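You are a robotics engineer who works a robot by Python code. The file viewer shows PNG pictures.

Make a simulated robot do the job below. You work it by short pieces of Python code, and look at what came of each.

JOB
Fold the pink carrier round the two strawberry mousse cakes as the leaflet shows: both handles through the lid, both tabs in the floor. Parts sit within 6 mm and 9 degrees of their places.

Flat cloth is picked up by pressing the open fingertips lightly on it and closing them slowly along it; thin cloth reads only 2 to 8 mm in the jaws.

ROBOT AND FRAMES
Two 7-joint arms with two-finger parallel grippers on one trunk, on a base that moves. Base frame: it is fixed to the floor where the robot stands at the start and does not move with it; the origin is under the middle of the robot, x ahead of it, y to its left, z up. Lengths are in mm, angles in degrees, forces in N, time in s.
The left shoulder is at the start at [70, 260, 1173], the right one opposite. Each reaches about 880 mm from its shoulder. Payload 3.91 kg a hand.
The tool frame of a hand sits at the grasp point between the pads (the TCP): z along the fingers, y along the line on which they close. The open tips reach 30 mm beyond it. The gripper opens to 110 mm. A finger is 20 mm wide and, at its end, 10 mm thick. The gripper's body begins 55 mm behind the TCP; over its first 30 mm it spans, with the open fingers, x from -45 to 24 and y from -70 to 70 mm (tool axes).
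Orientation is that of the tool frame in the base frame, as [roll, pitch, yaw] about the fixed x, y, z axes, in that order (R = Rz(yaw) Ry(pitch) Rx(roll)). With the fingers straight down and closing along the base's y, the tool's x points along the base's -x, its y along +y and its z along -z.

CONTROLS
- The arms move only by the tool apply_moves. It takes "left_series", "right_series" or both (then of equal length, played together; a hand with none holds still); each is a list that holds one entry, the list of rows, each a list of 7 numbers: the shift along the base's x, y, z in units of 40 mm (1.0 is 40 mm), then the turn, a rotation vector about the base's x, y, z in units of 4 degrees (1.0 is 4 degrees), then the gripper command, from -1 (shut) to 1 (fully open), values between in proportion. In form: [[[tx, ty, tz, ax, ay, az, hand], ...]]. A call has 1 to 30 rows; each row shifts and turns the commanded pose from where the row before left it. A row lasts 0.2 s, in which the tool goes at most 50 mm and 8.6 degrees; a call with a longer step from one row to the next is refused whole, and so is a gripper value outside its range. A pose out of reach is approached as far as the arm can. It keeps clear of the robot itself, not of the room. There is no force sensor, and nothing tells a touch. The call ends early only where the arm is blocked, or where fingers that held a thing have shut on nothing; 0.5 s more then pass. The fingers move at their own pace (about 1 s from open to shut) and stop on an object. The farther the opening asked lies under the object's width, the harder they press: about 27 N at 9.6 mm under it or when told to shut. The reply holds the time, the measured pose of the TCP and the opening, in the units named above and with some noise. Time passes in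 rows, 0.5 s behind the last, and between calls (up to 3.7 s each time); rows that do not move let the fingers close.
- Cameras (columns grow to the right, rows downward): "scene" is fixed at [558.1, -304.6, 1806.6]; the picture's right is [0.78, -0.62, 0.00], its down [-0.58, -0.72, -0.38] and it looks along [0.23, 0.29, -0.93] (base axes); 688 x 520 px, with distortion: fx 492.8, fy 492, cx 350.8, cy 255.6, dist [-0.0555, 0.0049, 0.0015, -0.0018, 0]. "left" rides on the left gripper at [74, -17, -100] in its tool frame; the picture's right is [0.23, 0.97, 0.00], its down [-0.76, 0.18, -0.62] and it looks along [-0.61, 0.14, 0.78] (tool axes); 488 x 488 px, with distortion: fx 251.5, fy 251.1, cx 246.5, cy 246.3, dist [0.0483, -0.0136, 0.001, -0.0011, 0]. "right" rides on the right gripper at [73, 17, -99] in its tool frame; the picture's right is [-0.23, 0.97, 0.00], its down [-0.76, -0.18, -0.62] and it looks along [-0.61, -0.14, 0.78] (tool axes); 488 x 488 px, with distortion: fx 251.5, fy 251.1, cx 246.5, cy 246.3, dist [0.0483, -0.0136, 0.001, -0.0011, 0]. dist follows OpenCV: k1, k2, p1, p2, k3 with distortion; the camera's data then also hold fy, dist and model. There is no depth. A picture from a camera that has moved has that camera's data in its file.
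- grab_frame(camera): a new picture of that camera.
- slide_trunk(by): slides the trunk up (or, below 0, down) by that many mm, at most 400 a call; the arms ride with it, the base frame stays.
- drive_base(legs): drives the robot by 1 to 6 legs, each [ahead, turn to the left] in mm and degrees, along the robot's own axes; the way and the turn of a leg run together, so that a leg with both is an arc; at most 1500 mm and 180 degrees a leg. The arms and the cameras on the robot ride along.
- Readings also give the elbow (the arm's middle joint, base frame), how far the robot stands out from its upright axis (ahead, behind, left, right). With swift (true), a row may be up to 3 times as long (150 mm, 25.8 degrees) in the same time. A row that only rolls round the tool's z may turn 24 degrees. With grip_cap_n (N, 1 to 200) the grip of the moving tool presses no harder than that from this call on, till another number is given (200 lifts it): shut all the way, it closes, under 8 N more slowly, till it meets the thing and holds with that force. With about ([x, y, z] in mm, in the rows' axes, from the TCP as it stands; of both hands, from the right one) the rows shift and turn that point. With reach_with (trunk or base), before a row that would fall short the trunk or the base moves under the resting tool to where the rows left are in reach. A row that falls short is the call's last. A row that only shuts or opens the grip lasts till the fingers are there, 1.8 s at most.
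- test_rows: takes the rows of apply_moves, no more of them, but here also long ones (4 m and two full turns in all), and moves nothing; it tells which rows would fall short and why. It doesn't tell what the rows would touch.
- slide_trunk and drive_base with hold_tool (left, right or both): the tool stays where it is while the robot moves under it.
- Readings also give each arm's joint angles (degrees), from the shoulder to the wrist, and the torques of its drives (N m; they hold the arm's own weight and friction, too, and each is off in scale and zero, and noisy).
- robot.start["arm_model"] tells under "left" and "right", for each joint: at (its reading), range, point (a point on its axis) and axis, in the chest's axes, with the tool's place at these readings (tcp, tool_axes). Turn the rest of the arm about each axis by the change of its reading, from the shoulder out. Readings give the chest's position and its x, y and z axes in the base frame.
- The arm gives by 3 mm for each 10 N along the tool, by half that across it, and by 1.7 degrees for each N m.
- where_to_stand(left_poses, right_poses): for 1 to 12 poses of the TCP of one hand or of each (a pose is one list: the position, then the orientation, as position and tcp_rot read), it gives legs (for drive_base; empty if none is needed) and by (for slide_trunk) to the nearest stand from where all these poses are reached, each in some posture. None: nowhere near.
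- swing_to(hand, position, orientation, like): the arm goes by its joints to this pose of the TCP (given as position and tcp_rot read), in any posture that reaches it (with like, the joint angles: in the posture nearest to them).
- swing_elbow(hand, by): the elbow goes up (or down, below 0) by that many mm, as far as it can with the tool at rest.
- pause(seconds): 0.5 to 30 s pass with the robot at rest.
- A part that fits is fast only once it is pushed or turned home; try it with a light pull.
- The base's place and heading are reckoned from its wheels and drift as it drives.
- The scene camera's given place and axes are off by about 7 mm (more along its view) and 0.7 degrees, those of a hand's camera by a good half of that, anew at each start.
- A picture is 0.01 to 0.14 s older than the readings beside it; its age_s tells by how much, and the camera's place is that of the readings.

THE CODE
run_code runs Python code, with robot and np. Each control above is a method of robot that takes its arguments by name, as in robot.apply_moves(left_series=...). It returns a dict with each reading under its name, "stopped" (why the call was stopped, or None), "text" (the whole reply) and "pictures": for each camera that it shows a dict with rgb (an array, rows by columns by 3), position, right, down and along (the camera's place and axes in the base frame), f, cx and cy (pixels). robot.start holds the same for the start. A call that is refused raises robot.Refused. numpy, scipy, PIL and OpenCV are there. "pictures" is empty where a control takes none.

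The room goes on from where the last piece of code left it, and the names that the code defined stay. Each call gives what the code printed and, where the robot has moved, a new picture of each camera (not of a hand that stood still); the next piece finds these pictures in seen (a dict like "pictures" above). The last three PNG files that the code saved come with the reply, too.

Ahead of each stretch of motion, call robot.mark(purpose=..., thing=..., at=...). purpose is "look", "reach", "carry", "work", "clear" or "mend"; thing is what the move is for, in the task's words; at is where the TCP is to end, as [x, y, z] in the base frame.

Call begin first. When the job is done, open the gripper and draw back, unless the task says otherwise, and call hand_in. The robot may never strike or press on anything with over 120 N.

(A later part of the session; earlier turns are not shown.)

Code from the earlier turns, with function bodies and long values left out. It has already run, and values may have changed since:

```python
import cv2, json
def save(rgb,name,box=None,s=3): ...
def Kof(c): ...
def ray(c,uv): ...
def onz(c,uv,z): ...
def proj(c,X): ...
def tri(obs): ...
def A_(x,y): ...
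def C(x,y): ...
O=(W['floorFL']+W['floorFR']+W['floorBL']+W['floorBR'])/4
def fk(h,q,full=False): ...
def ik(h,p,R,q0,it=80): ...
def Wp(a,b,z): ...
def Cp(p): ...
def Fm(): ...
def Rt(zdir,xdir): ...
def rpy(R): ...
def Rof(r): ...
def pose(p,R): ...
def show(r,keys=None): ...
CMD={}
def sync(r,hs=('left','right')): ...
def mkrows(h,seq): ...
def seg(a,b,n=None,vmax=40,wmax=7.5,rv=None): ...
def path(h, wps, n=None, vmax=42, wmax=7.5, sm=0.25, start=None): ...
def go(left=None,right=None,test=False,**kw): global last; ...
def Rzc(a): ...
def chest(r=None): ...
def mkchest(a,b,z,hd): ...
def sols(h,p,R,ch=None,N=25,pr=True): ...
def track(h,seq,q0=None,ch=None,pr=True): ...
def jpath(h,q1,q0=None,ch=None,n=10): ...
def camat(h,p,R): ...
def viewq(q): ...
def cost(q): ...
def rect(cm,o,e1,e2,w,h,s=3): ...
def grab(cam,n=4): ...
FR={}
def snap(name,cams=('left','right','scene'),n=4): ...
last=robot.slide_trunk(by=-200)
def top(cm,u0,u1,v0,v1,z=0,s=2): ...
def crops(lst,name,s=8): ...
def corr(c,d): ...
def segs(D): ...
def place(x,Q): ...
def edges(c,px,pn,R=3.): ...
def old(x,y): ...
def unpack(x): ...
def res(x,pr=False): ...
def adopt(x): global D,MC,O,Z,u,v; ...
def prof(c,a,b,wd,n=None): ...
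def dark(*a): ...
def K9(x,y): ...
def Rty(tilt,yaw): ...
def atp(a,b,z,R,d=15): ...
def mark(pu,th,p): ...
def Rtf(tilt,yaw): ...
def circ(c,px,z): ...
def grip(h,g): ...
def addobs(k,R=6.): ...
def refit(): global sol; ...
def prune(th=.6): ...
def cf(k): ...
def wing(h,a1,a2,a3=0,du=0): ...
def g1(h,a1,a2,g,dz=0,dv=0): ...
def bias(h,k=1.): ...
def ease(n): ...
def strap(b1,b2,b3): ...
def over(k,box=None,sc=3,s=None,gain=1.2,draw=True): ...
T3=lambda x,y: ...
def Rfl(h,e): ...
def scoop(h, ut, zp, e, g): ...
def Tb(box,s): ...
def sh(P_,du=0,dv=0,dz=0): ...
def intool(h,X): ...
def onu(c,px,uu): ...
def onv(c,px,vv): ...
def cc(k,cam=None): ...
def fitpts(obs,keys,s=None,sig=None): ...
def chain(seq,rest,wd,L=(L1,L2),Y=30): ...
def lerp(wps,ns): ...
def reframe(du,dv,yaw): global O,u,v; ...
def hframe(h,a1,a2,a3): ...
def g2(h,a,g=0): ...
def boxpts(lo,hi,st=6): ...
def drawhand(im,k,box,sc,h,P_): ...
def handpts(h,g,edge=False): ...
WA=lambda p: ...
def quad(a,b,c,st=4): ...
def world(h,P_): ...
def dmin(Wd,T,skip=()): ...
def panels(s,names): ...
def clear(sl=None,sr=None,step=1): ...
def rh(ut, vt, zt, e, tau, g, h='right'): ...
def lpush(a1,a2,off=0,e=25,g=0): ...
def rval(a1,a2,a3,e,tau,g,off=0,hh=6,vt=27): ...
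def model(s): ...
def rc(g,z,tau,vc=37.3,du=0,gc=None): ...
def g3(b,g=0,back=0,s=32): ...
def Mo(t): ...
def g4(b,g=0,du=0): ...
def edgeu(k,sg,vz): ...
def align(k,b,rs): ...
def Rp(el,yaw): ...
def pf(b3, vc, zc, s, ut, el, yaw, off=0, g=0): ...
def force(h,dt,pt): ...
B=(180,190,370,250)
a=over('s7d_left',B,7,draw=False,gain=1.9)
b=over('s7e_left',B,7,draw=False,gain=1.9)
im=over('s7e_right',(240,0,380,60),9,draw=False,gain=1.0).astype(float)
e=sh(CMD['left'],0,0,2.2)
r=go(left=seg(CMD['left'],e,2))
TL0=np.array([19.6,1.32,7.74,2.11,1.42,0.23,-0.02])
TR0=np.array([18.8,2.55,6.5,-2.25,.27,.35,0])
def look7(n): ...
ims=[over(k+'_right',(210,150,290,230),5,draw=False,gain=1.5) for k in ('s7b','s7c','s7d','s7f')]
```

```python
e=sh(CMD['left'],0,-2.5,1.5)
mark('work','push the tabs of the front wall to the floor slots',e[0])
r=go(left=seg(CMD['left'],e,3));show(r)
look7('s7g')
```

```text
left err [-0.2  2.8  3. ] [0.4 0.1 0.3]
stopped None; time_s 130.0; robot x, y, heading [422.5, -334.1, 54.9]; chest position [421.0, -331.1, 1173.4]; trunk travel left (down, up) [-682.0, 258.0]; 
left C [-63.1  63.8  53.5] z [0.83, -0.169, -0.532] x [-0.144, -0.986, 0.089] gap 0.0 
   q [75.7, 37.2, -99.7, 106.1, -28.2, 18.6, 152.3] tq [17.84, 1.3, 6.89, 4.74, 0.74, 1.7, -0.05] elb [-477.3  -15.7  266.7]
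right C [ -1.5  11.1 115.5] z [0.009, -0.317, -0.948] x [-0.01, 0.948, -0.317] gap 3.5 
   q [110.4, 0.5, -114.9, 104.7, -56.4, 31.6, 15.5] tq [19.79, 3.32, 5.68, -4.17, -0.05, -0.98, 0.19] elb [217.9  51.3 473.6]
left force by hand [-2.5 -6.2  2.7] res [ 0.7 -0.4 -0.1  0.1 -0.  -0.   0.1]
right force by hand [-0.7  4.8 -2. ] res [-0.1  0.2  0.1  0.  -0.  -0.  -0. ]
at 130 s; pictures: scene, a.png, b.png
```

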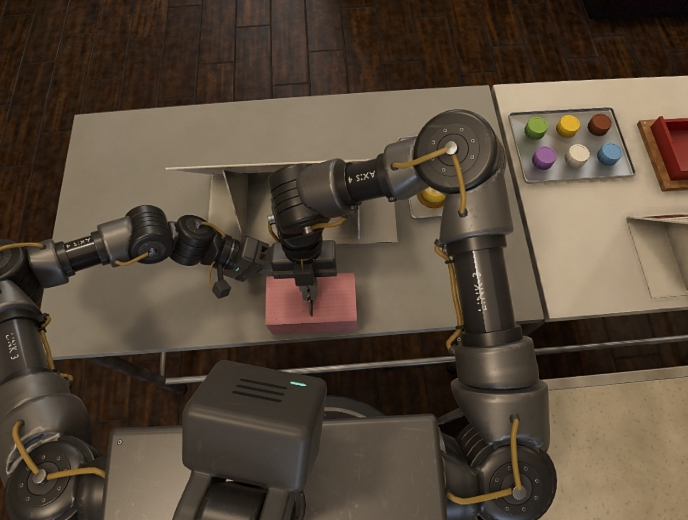

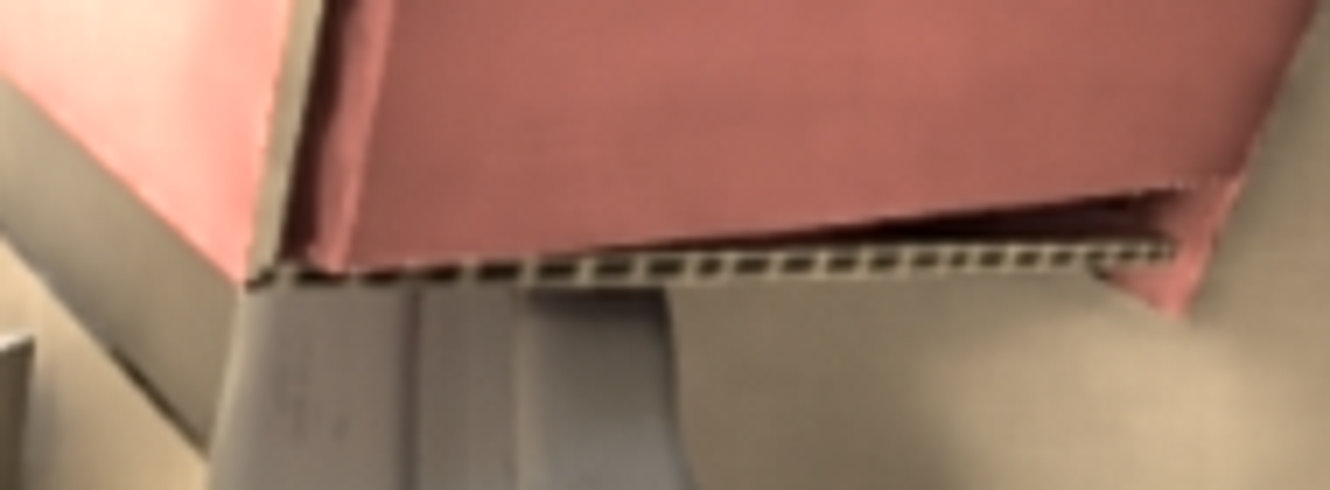

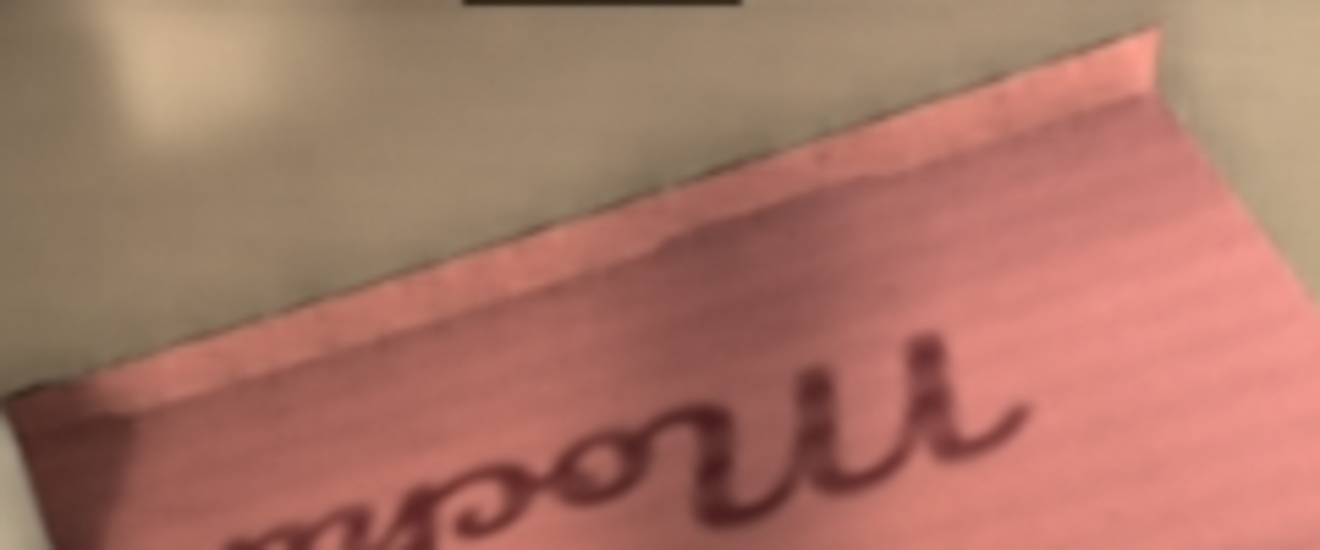

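```python
c=cc('s7g_right');t=Tb((150,0,390,100),5.5)
for n,px,z in [('lipR',(1160,25),1.7),('wallR',(1155,92),4.5),('lip@tab',(740,163),1.7),('tab',(760,205),1.7),('tabL',(668,238),1.7),('tabR',(865,175),1.7),('wall@tab',(645,256),4.5),('lipL',(100,365),1.7),('tab2',(110,410),1.7)]:
    print(n,Cp(onz(c,t(*px),O[2]+z)))
c=cc('s7g_left');t=Tb((180,190,370,260),7)
for n,px in dict(crease=(265,277),wallend=(1172,250),lip=(1185,320),sw_bot=(1245,178),sw_top=(345,272)).items():
    print(n,onu(c,t(*px),-87))
```

```text
lipR [84.  57.3  1.7]
wallR [83.4 52.9  4.5]
lip@tab [40.4 56.6  1.7]
tab [42.3 52.5  1.7]
tabL [31.9 52.   1.7]
tabR [53.8 52.3  1.7]
wall@tab [29.  52.   4.5]
lipL [-34.4  55.4   1.7]
tab2 [-35.4  50.9   1.7]
crease [-87.   43.2  83.1]
wallend [-87.   47.2   9. ]
lip [-87.   53.4   2.8]
sw_bot [-87.   42.    3.8]
sw_top [-87.   43.3  78.9]
at 130 s; pictures: none, as the robot has not moved
```

```python
e=sh(CMD['left'],0,-3,0)
mark('work','push the tabs of the front wall to the floor slots',e[0])
r=go(left=seg(CMD['left'],e,3));show(r)
look7('s7h')
```

```text
left err [0.2 1.5 0.5] [0.4 0.2 0.4]
stopped None; time_s 130.8; robot x, y, heading [422.5, -334.1, 54.9]; chest position [421.0, -331.2, 1173.4]; trunk travel left (down, up) [-682.0, 258.0]; 
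left C [-62.7  59.6  51. ] z [0.829, -0.167, -0.534] x [-0.142, -0.986, 0.089] gap 0.0 
   q [75.4, 37.5, -99.6, 106.8, -28.2, 17.9, 152.4] tq [17.1, 1.21, 7.81, 5.3, 0.76, 1.64, -0.13] elb [-479.3  -16.7  267.2]
right C [ -1.6  10.9 115.6] z [0.01, -0.319, -0.948] x [-0.013, 0.948, -0.319] gap 3.7 
   q [110.4, 0.5, -115.0, 104.6, -56.4, 31.8, 15.4] tq [19.94, 3.32, 5.56, -4.43, -0.15, -1.2, 0.31] elb [217.9  51.3 473.6]
left force by hand [-2.  -6.3  2.9] res [ 1.5 -0.6 -0.8 -0.3  0.1  0.1  0.2]
right force by hand [-0.6  5.6 -2.3] res [-0.1  0.4 -0.  -0.  -0.  -0.  -0.1]
at 131 s; pictures: scene, a.png, b.png
```

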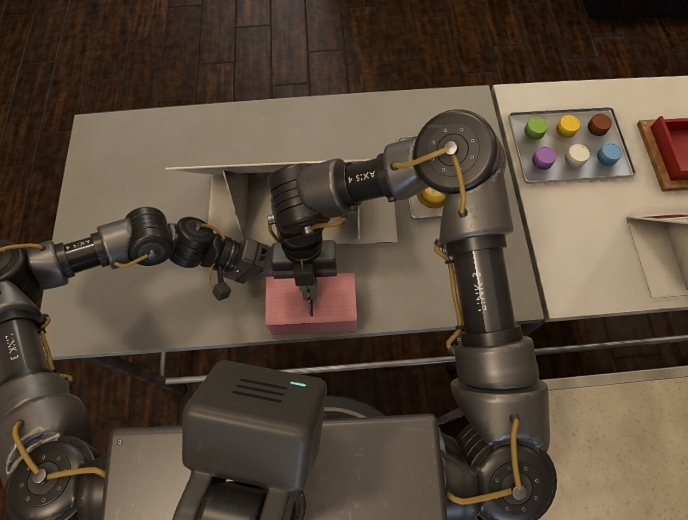

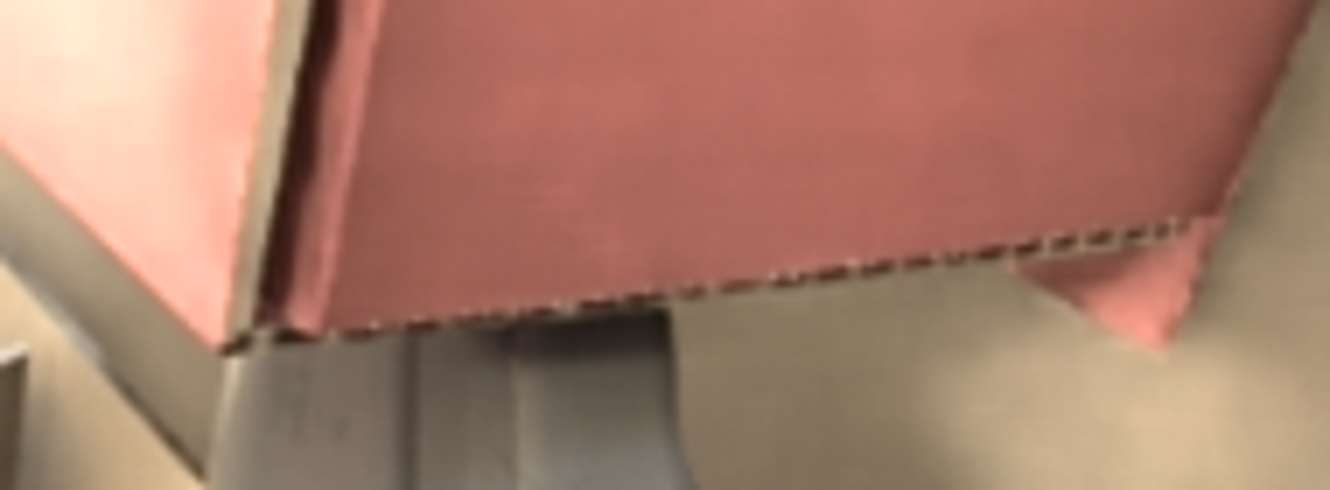

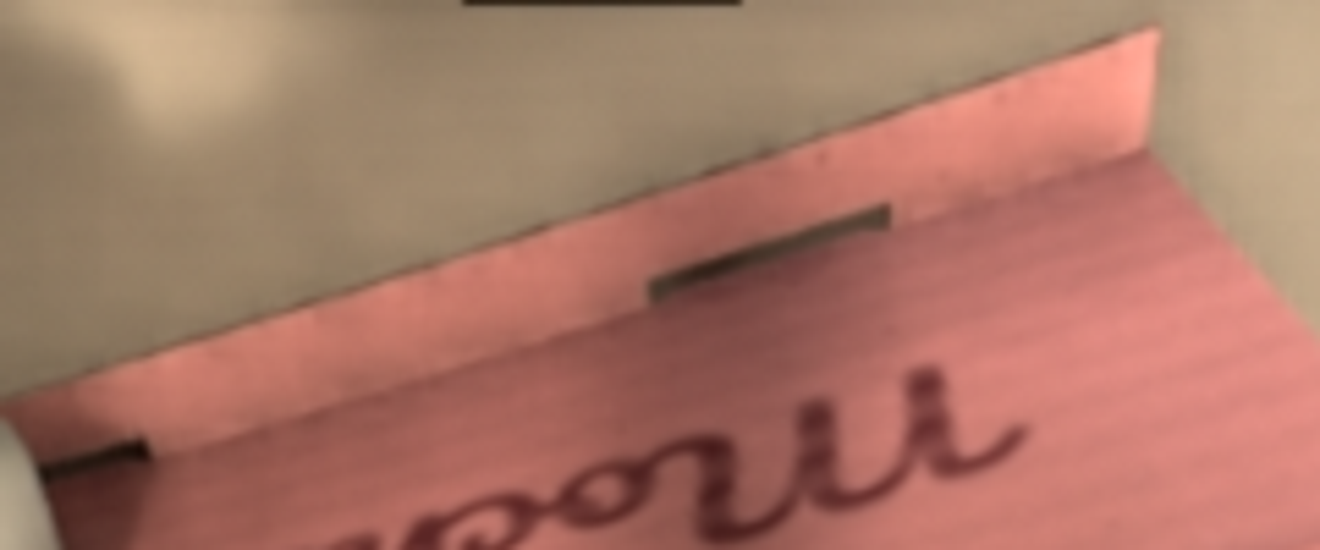

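```python
c=cc('s7h_right');t=Tb((150,0,390,100),5.5)
for n,px,z in [('lipR',(1160,25),1.7),('wallR',(1148,150),4.5),('wallR',(1148,150),2),('lip@tab',(740,163),1.7),('slotL',(648,283),1.7),('slotR',(890,202),1.7),('tab',(770,264),1.7),('wall@tab',(645,305),4.5),('wall@tab',(892,228),4.5),('slot2',(146,437),1.7)]:
    print(n,Cp(onz(c,t(*px),O[2]+z)))
c=cc('s7h_left');t=Tb((180,190,370,260),7)
for n,px in dict(crease=(240,340),wallend=(1188,226),lip=(1163,352),sw_bot=(1224,212),sw_top=(322,334)).items():
    print(n,onu(c,t(*px),-87))
save(over('s7h_right',(255,20,335,70),14,draw=False,gain=1.7),'a.png',None,1)
a=over('s7g_left',(300,200,370,250),10,draw=False,gain=2.3);b=over('s7h_left',(300,200,370,250),10,draw=False,gain=2.3)
a2=over('s7g_left',(190,200,260,250),10,draw=False,gain=1.7);b2=over('s7h_left',(190,200,260,250),10,draw=False,gain=1.7)
save(np.vstack([np.hstack([a2,a]),np.hstack([b2,b])]),'b.png',None,1)
save(over('s7h_right',(0,0,488,300),2.5,draw=False,gain=1.3),'c.png',None,1)
```

```text
lipR [83.9 57.1  1.7]
wallR [83.4 47.8  4.5]
wallR [84.3 46.9  2. ]
lip@tab [40.3 56.3  1.7]
slotL [29.1 48.1  1.7]
slotR [56.5 49.   1.7]
tab [43.  46.5  1.7]
wall@tab [28.3 47.1  4.5]
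wall@tab [56.1 47.6  4.5]
slot2 [-32.7  46.8   1.7]
crease [-87.   42.1  81.7]
wallend [-87.   41.4   5.9]
lip [-87.   52.1   1.4]
sw_bot [-87.   40.5   2. ]
sw_top [-87.   42.3  77.3]
at 131 s; pictures: a.png, b.png, c.png
```

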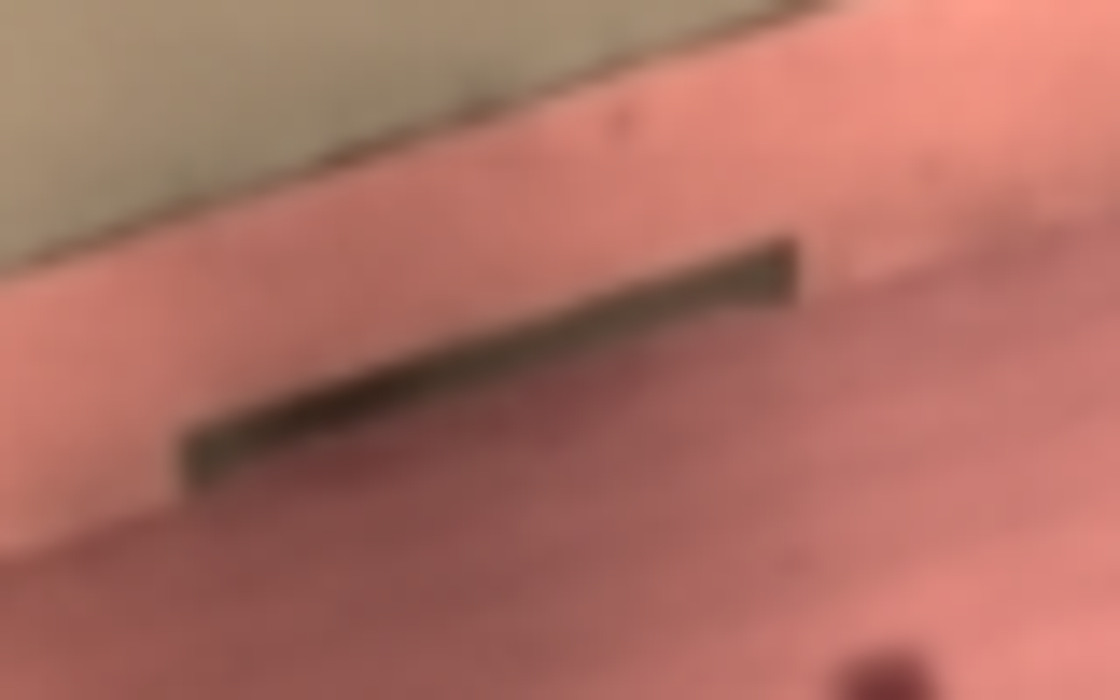

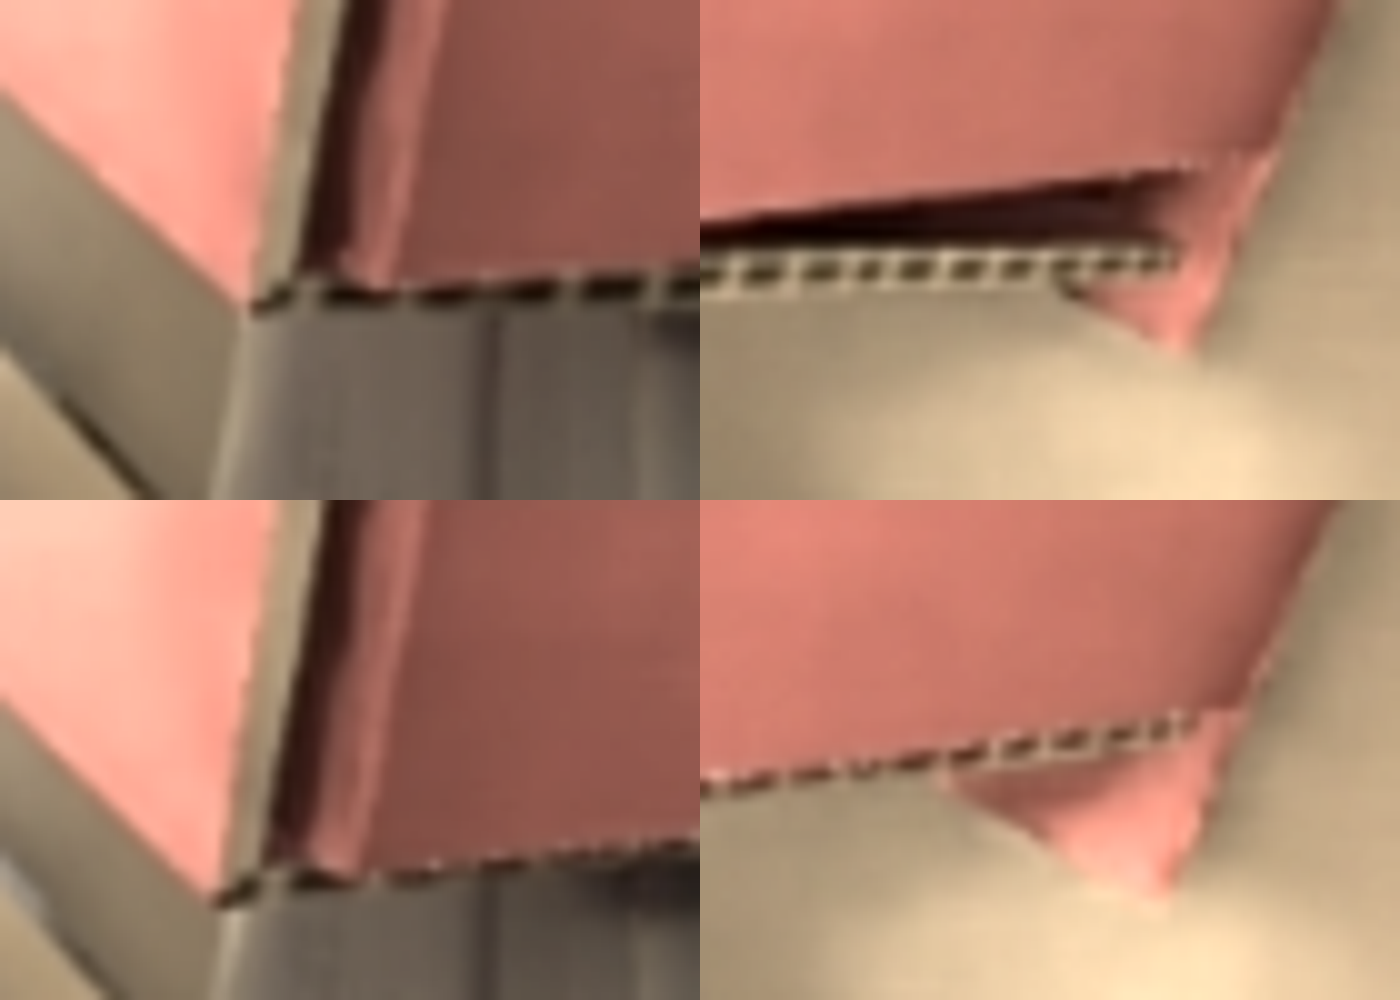

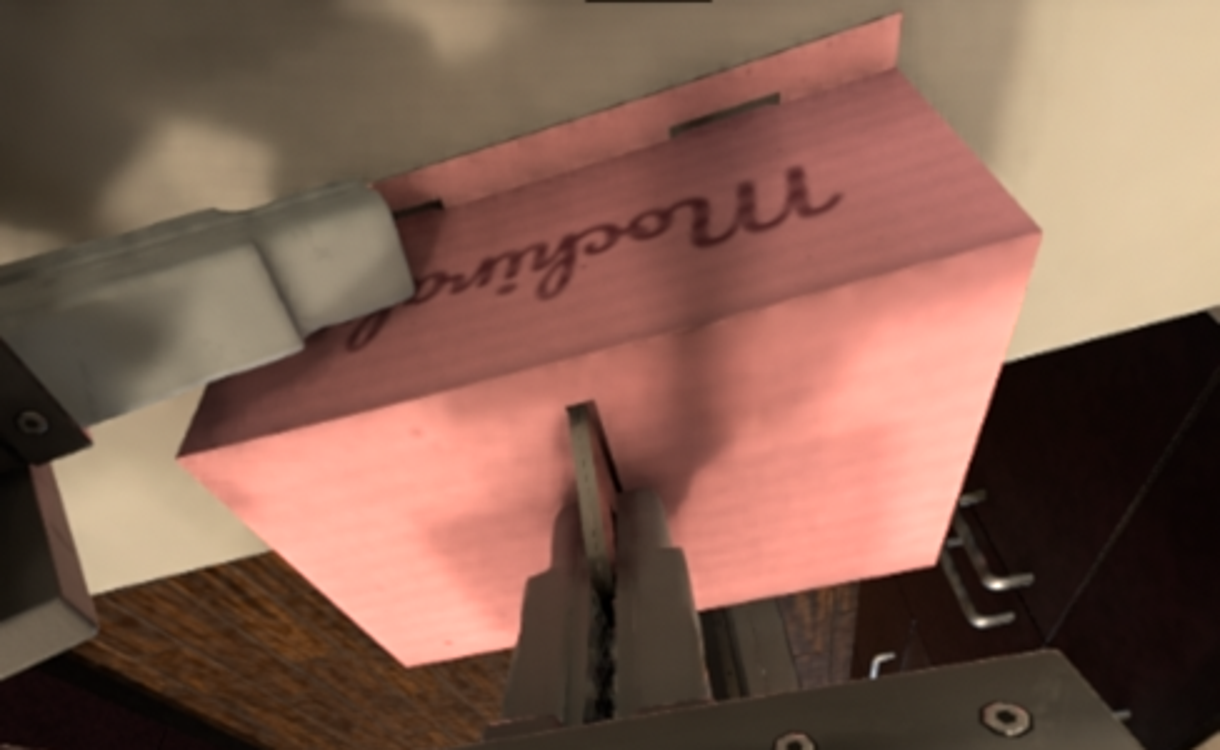

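```python
el=sh(CMD['left'],0,1.2,-3.5);er=sh(CMD['right'],0,0,-3.5)
mark('work','press both tabs down into the floor slots',er[0])
r=go(left=seg(CMD['left'],el,3),right=seg(CMD['right'],er,3));show(r)
def look7(n,prev):
    force('left',np.array(last['left_joint torques'])-TL0,(-42,52,25));force('right',np.array(last['right_joint torques'])-TR0,(-42,52,25))
    snap(n,('left','right'),n=10)
    save(np.vstack([over(k+'_left',(180,200,370,260),7,draw=False,gain=1.9) for k in (prev,n)]),'a.png',None,1)
    save(np.vstack([over(k+'_right',(150,0,390,100),5.5,draw=False,gain=1.6) for k in (prev,n)]),'b.png',None,1)
    save(np.hstack([over(k+'_left',(100,20,180,170),5,draw=False,gain=2.0) for k in (prev,n)]),'c.png',None,1)
look7('s7i','s7h')
```

```text
left err [-0.8  1.9  2.2] [0.5 0.1 0.4]
right err [-0.6 -2.2  4.1] [-0.2 -0.2  0.9]
stopped None; time_s 131.9; robot x, y, heading [422.5, -334.1, 54.9]; chest position [420.0, -333.3, 1172.5]; trunk travel left (down, up) [-682.0, 258.0]; 
left C [-63.6  61.2  49.2] z [0.83, -0.166, -0.532] x [-0.142, -0.986, 0.087] gap 0.0 
   q [75.1, 37.3, -99.7, 106.3, -28.1, 18.1, 152.0] tq [17.06, 0.66, 6.64, 4.02, 0.83, 1.63, -0.08] elb [-481.1  -16.   268.7]
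right C [ -0.1   9.6 116.6] z [0.008, -0.312, -0.95] x [-0.013, 0.95, -0.312] gap 3.5 
   q [110.3, 0.5, -114.9, 104.8, -56.4, 31.3, 15.6] tq [17.33, 3.17, 3.51, -4.22, -0.13, -1.72, 0.25] elb [217.9  48.3 473.4]
left force by hand [-1.  -5.8  1.4] res [ 1.1 -0.3  0.   0.7 -0.1 -0.2  0.1]
right force by hand [ -2.3   6.9 -11.2] res [-0.4 -0.4  0.2 -0.2 -0.   0.   0. ]
at 132 s; pictures: scene, a.png, b.png, c.png
```

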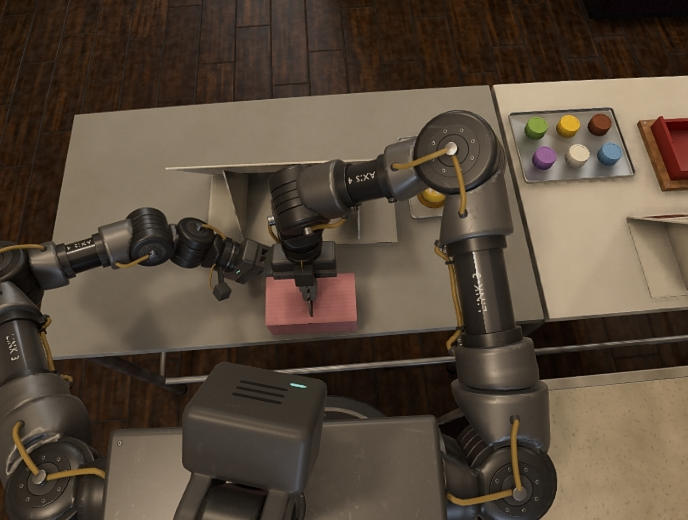

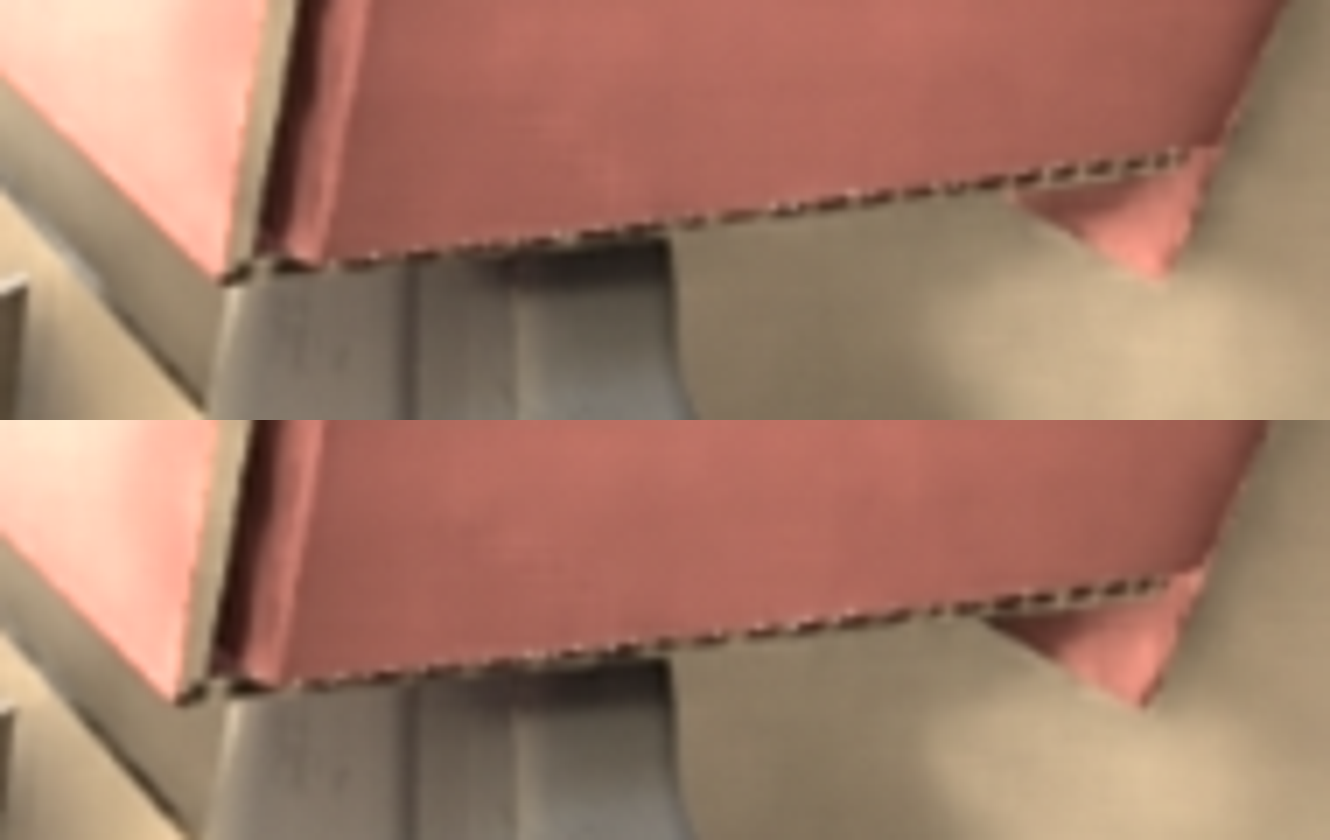

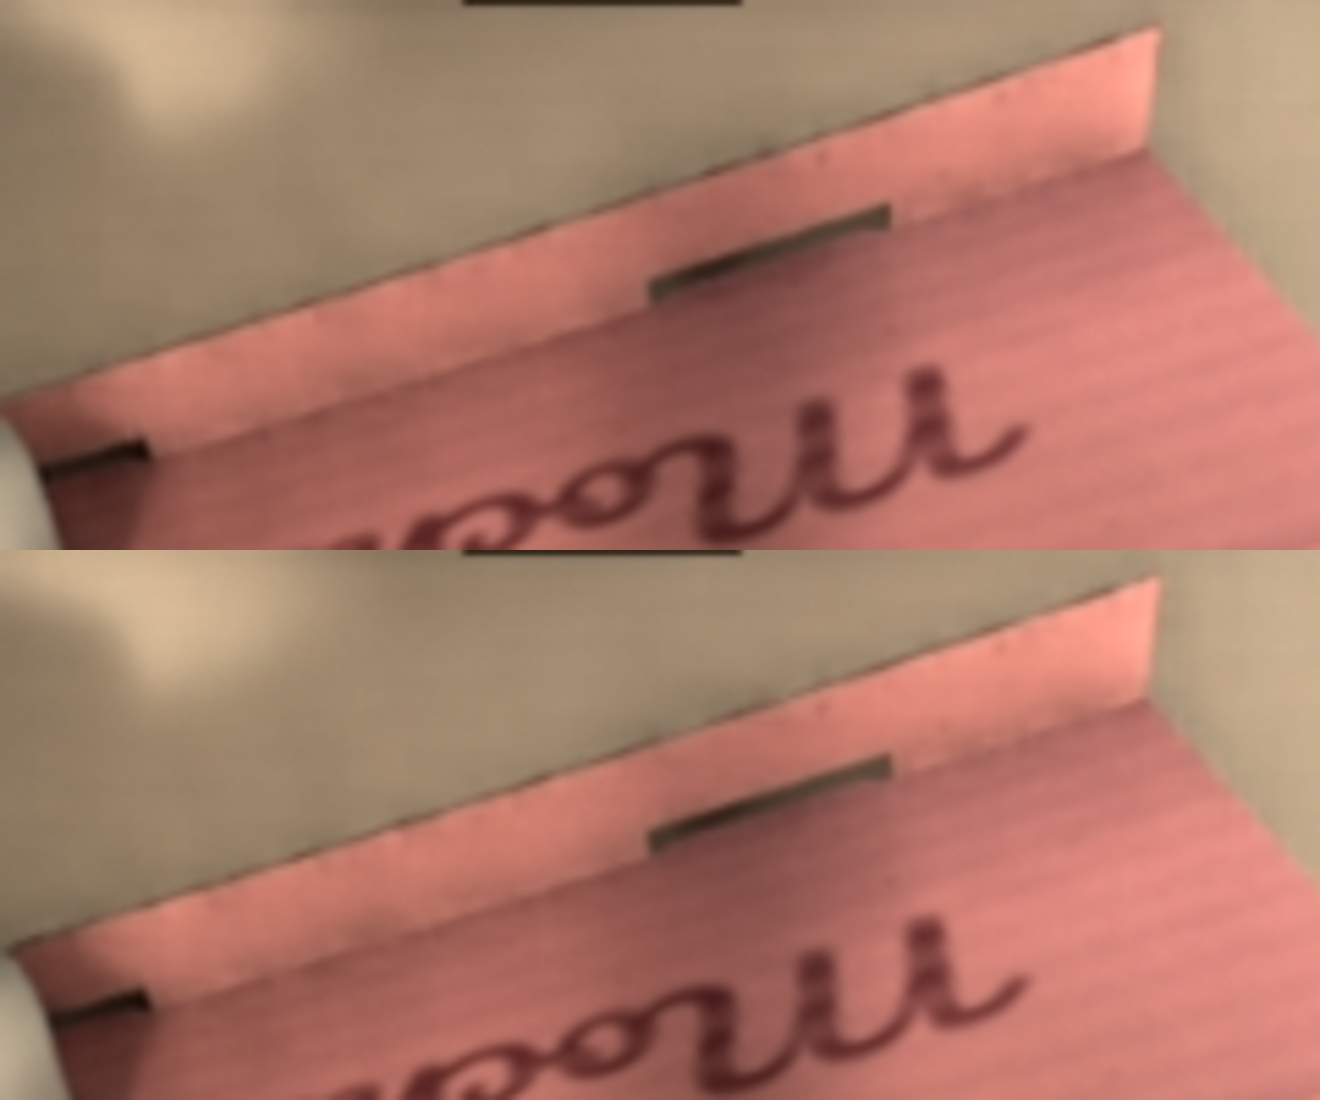

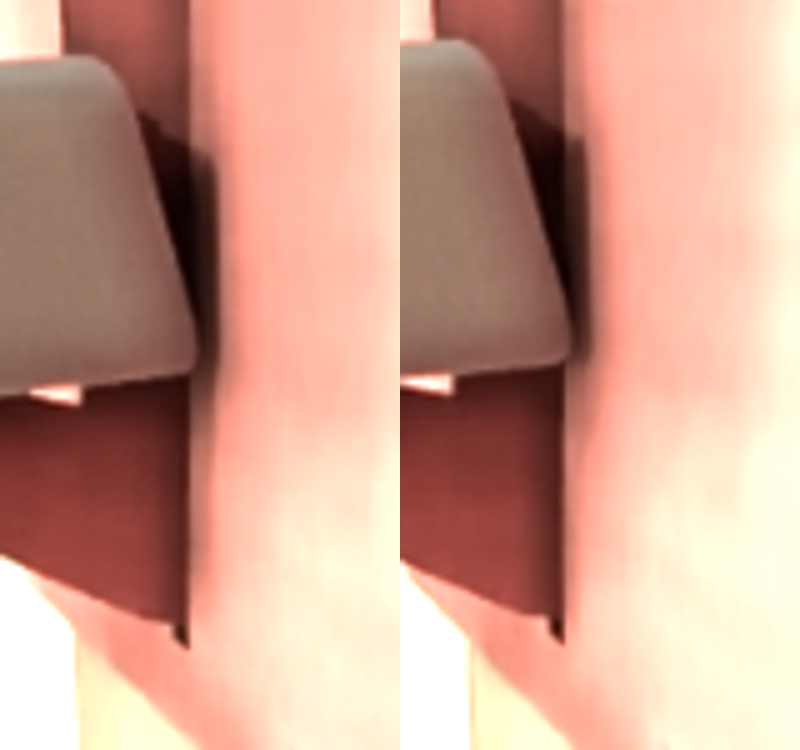

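```python
save(np.hstack([over('s7b_left',(240,0,320,90),8,draw=False,gain=1.8),over('s7i_left',(90,65,170,155),8,draw=False,gain=1.8)]),'a.png',None,1)
save(np.hstack([over('s7b_left',(300,100,350,160),12,draw=False,gain=1.8),over('s7a_left',(235,165,285,225),12,draw=False,gain=1.8)]),'b.png',None,1)
for k in ('s7a','s7b','s7i'):print(k,Cp(cc(k+'_left')['position']))
print([k for k in FR])
```

```text
s7a [-156.7  -33.    80.5]
s7b [-209.4  -16.6  160.9]
s7i [-145.8    4.7  119.1]
['hi_left', 'hi_right', 'lo_left', 'lo_right', 'lo_scene', 's0_scene', 'cA_right', 'gA_right', 'pA_left', 'pA_right', 'pA_scene', 'dA_left', 'dA_right', 'dA_scene', 'cB_right', 'gB_right', 'pB_right', 'dB_left', 'dB_right', 'dB_scene', 'w0_left', 'w0_right', 'w0_scene', 'w1_left', 'w1_right', 'w2_left', 'w2_right', 'w3_left', 'w3_right', 'w3_scene', 'w4_left', 'w4_right', 'w4_scene', 'w5_left', 'w5_right', 'w5_scene', 'w6_left', 'w6_right', 'w6_scene', 'w7_left', 'w7_right', 'w7_scene', 'w8_left', 'w8_right', 'w8_scene', 'LF2_left', 'x1_left', 'x1_right', 'x1_scene', 'x2_left', 'x2_right', 'x2_scene', 'x3_left', 'x3_right', 'x3_scene', 'x4_left', 'x4_right', 'x4_scene', 'y1_left', 'y1_right', 'y1_scene', 'y2_left', 'y2_right', 'y2_scene', 'y3_left', 'y3_right', 'y3_scene', 'z1_left', 'z1_right', 'z1_scene', 'z2_left', 'z2_right', 'z2_scene', 'z3_left', 'z3_right', 'z3_scene', 'z4_left', 'z4_right', 'z4_scene', 'z5_left', 'z5_right', 'z5_scene', 'z6_left', 'z6_right', 'z6_scene', 'z7_left', 'z7_right', 'z7_scene', 'z8_left', 'z8_right', 'z8_scene', 'z9_left', 'z9_right', 'z9_scene', 's7_left', 's7_right', 's7_scene', 's7a_left', 's7a_right', 's7b_left', 's7b_right', 's7c_left', 's7c_right', 's7d_left', 's7d_right', 's7e_left', 's7e_right', 's7f_left', 's7f_right', 's7g_left', 's7g_right', 's7h_left',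 's7h_right', 's7i_left', 's7i_right']
at 132 s; pictures: a.png, b.png
```

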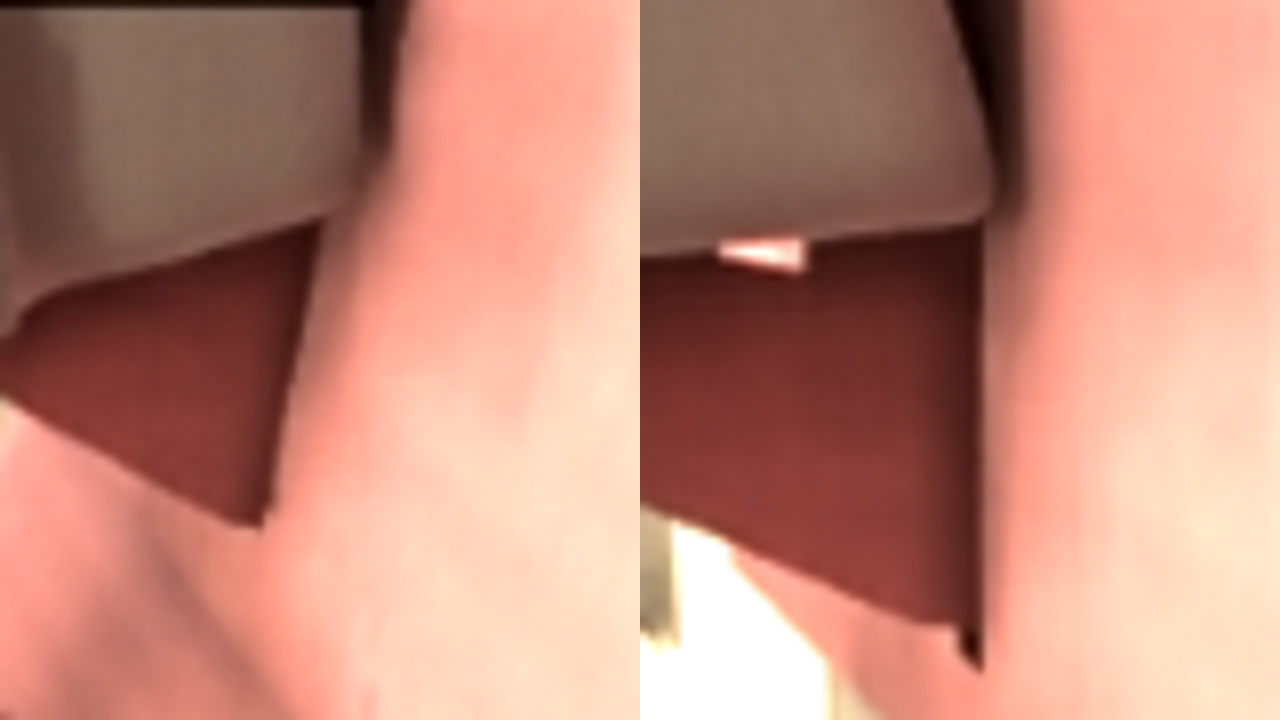

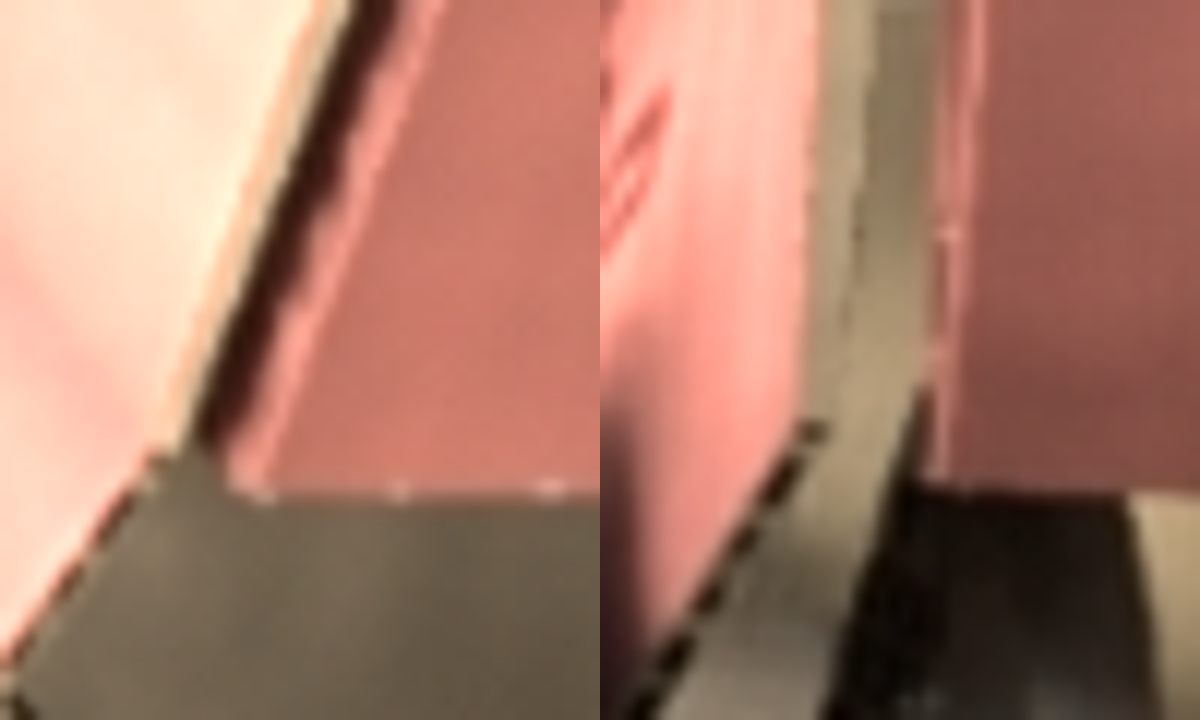

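```python
ks=['x2_left','x3_left','x4_left','y1_left','y2_left','y3_left','z1_left','z2_left','z3_left','z1_right','z2_right','z3_right','w0_left','w0_right','w1_left','w1_right','pA_right','dA_right','lo_left','lo_right']
ims=[]
for k in ks:
    im=over(k,(0,0,488,330),.8,draw=False);cv2.putText(im,k,(5,255),0,.7,(255,255,0),2);ims.append(im)
save(np.vstack([np.hstack(ims[i:i+4]) for i in range(0,20,4)]),'a.png',None,1)
```

```text
at 132 s; pictures: a.png
```

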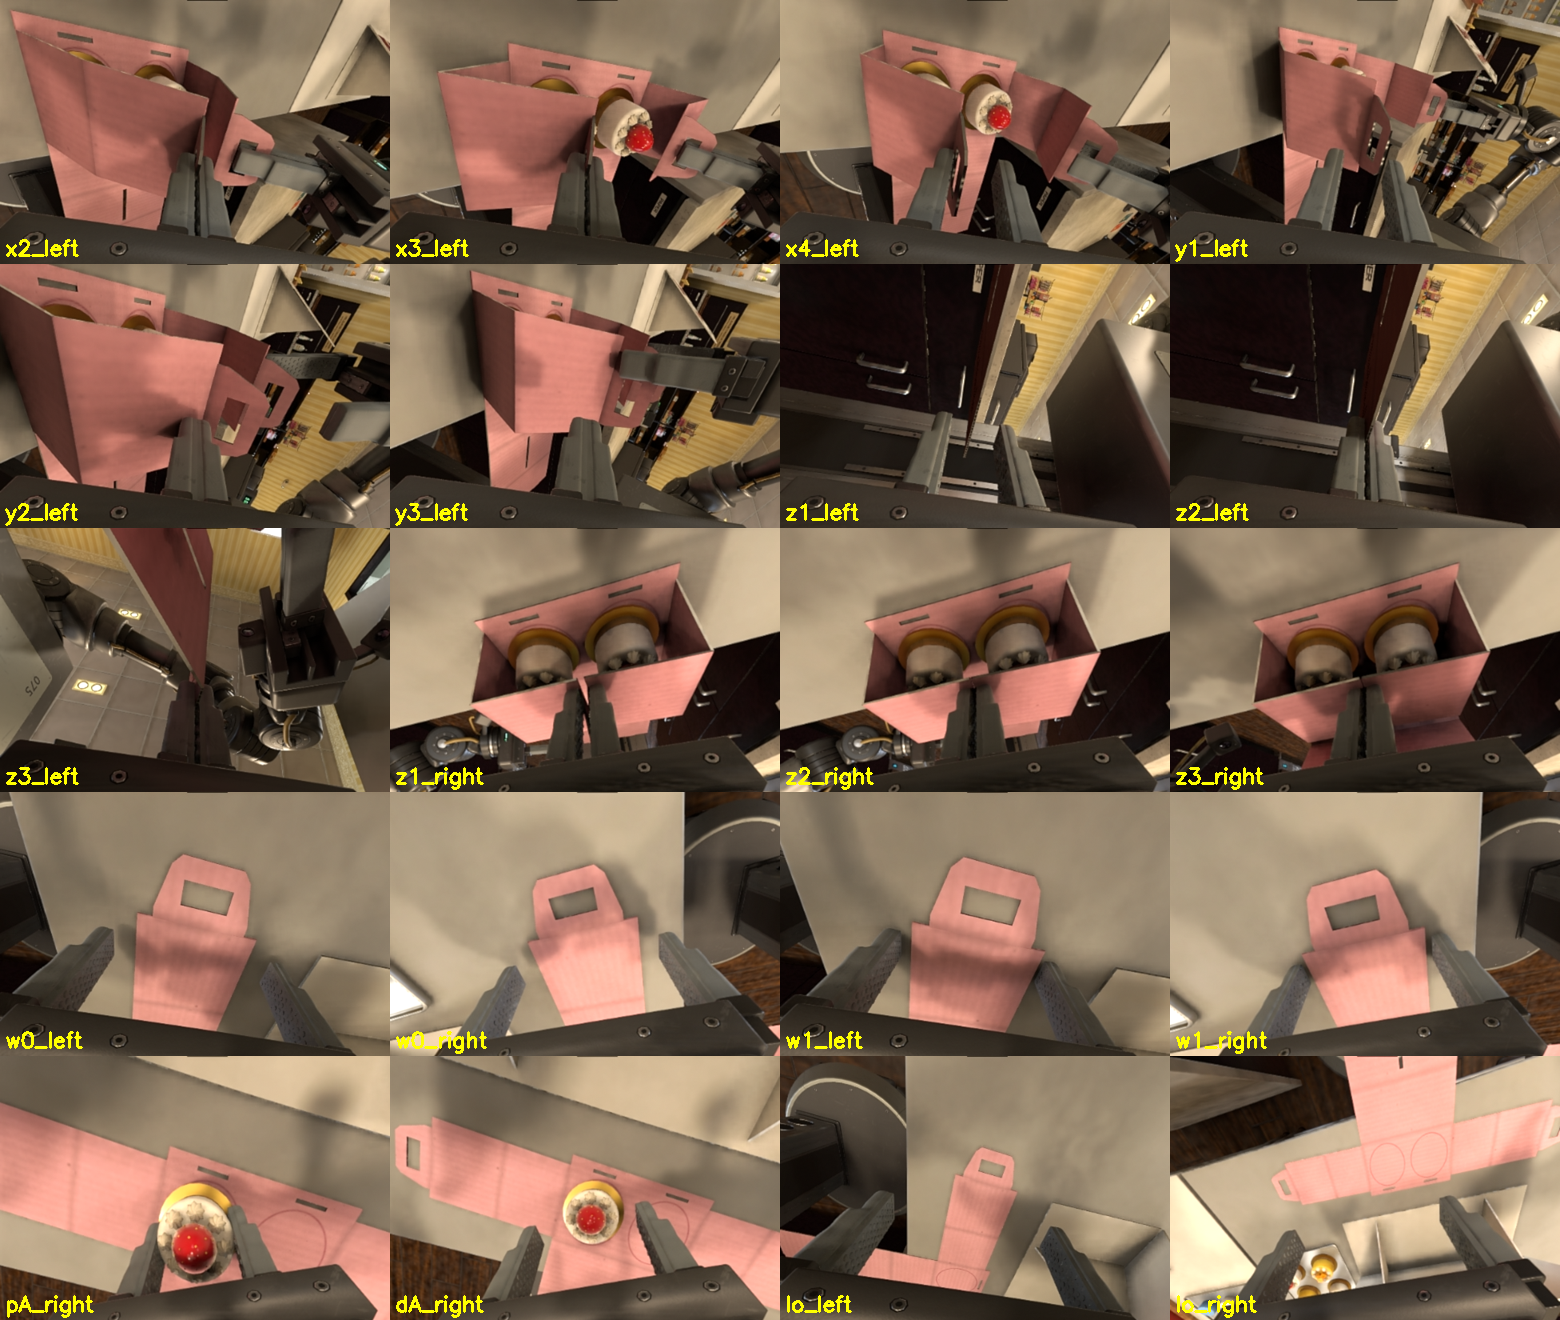

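```python
ks=['z4_left','z5_left','z6_left','z7_left','z8_left','z9_left','z4_right','z5_right','z6_right','z7_right','z8_right','z9_right','hi_left','hi_right','LF2_left','dB_right']
ims=[]
for k in ks:
    im=over(k,(0,0,488,330),.8,draw=False);cv2.putText(im,k,(5,255),0,.7,(255,255,0),2);ims.append(im)
save(np.vstack([np.hstack(ims[i:i+4]) for i in range(0,16,4)]),'a.png',None,1)
ims=[np.clip(np.array(top(cc(k),-50,100,30,65,1.6,10),float)*1.4,0,255) for k in ('z2_right','z4_right','s7g_right','s7i_right')]
save(np.vstack(ims),'b.png',None,1)
```

```text
at 132 s; pictures: a.png, b.png
```

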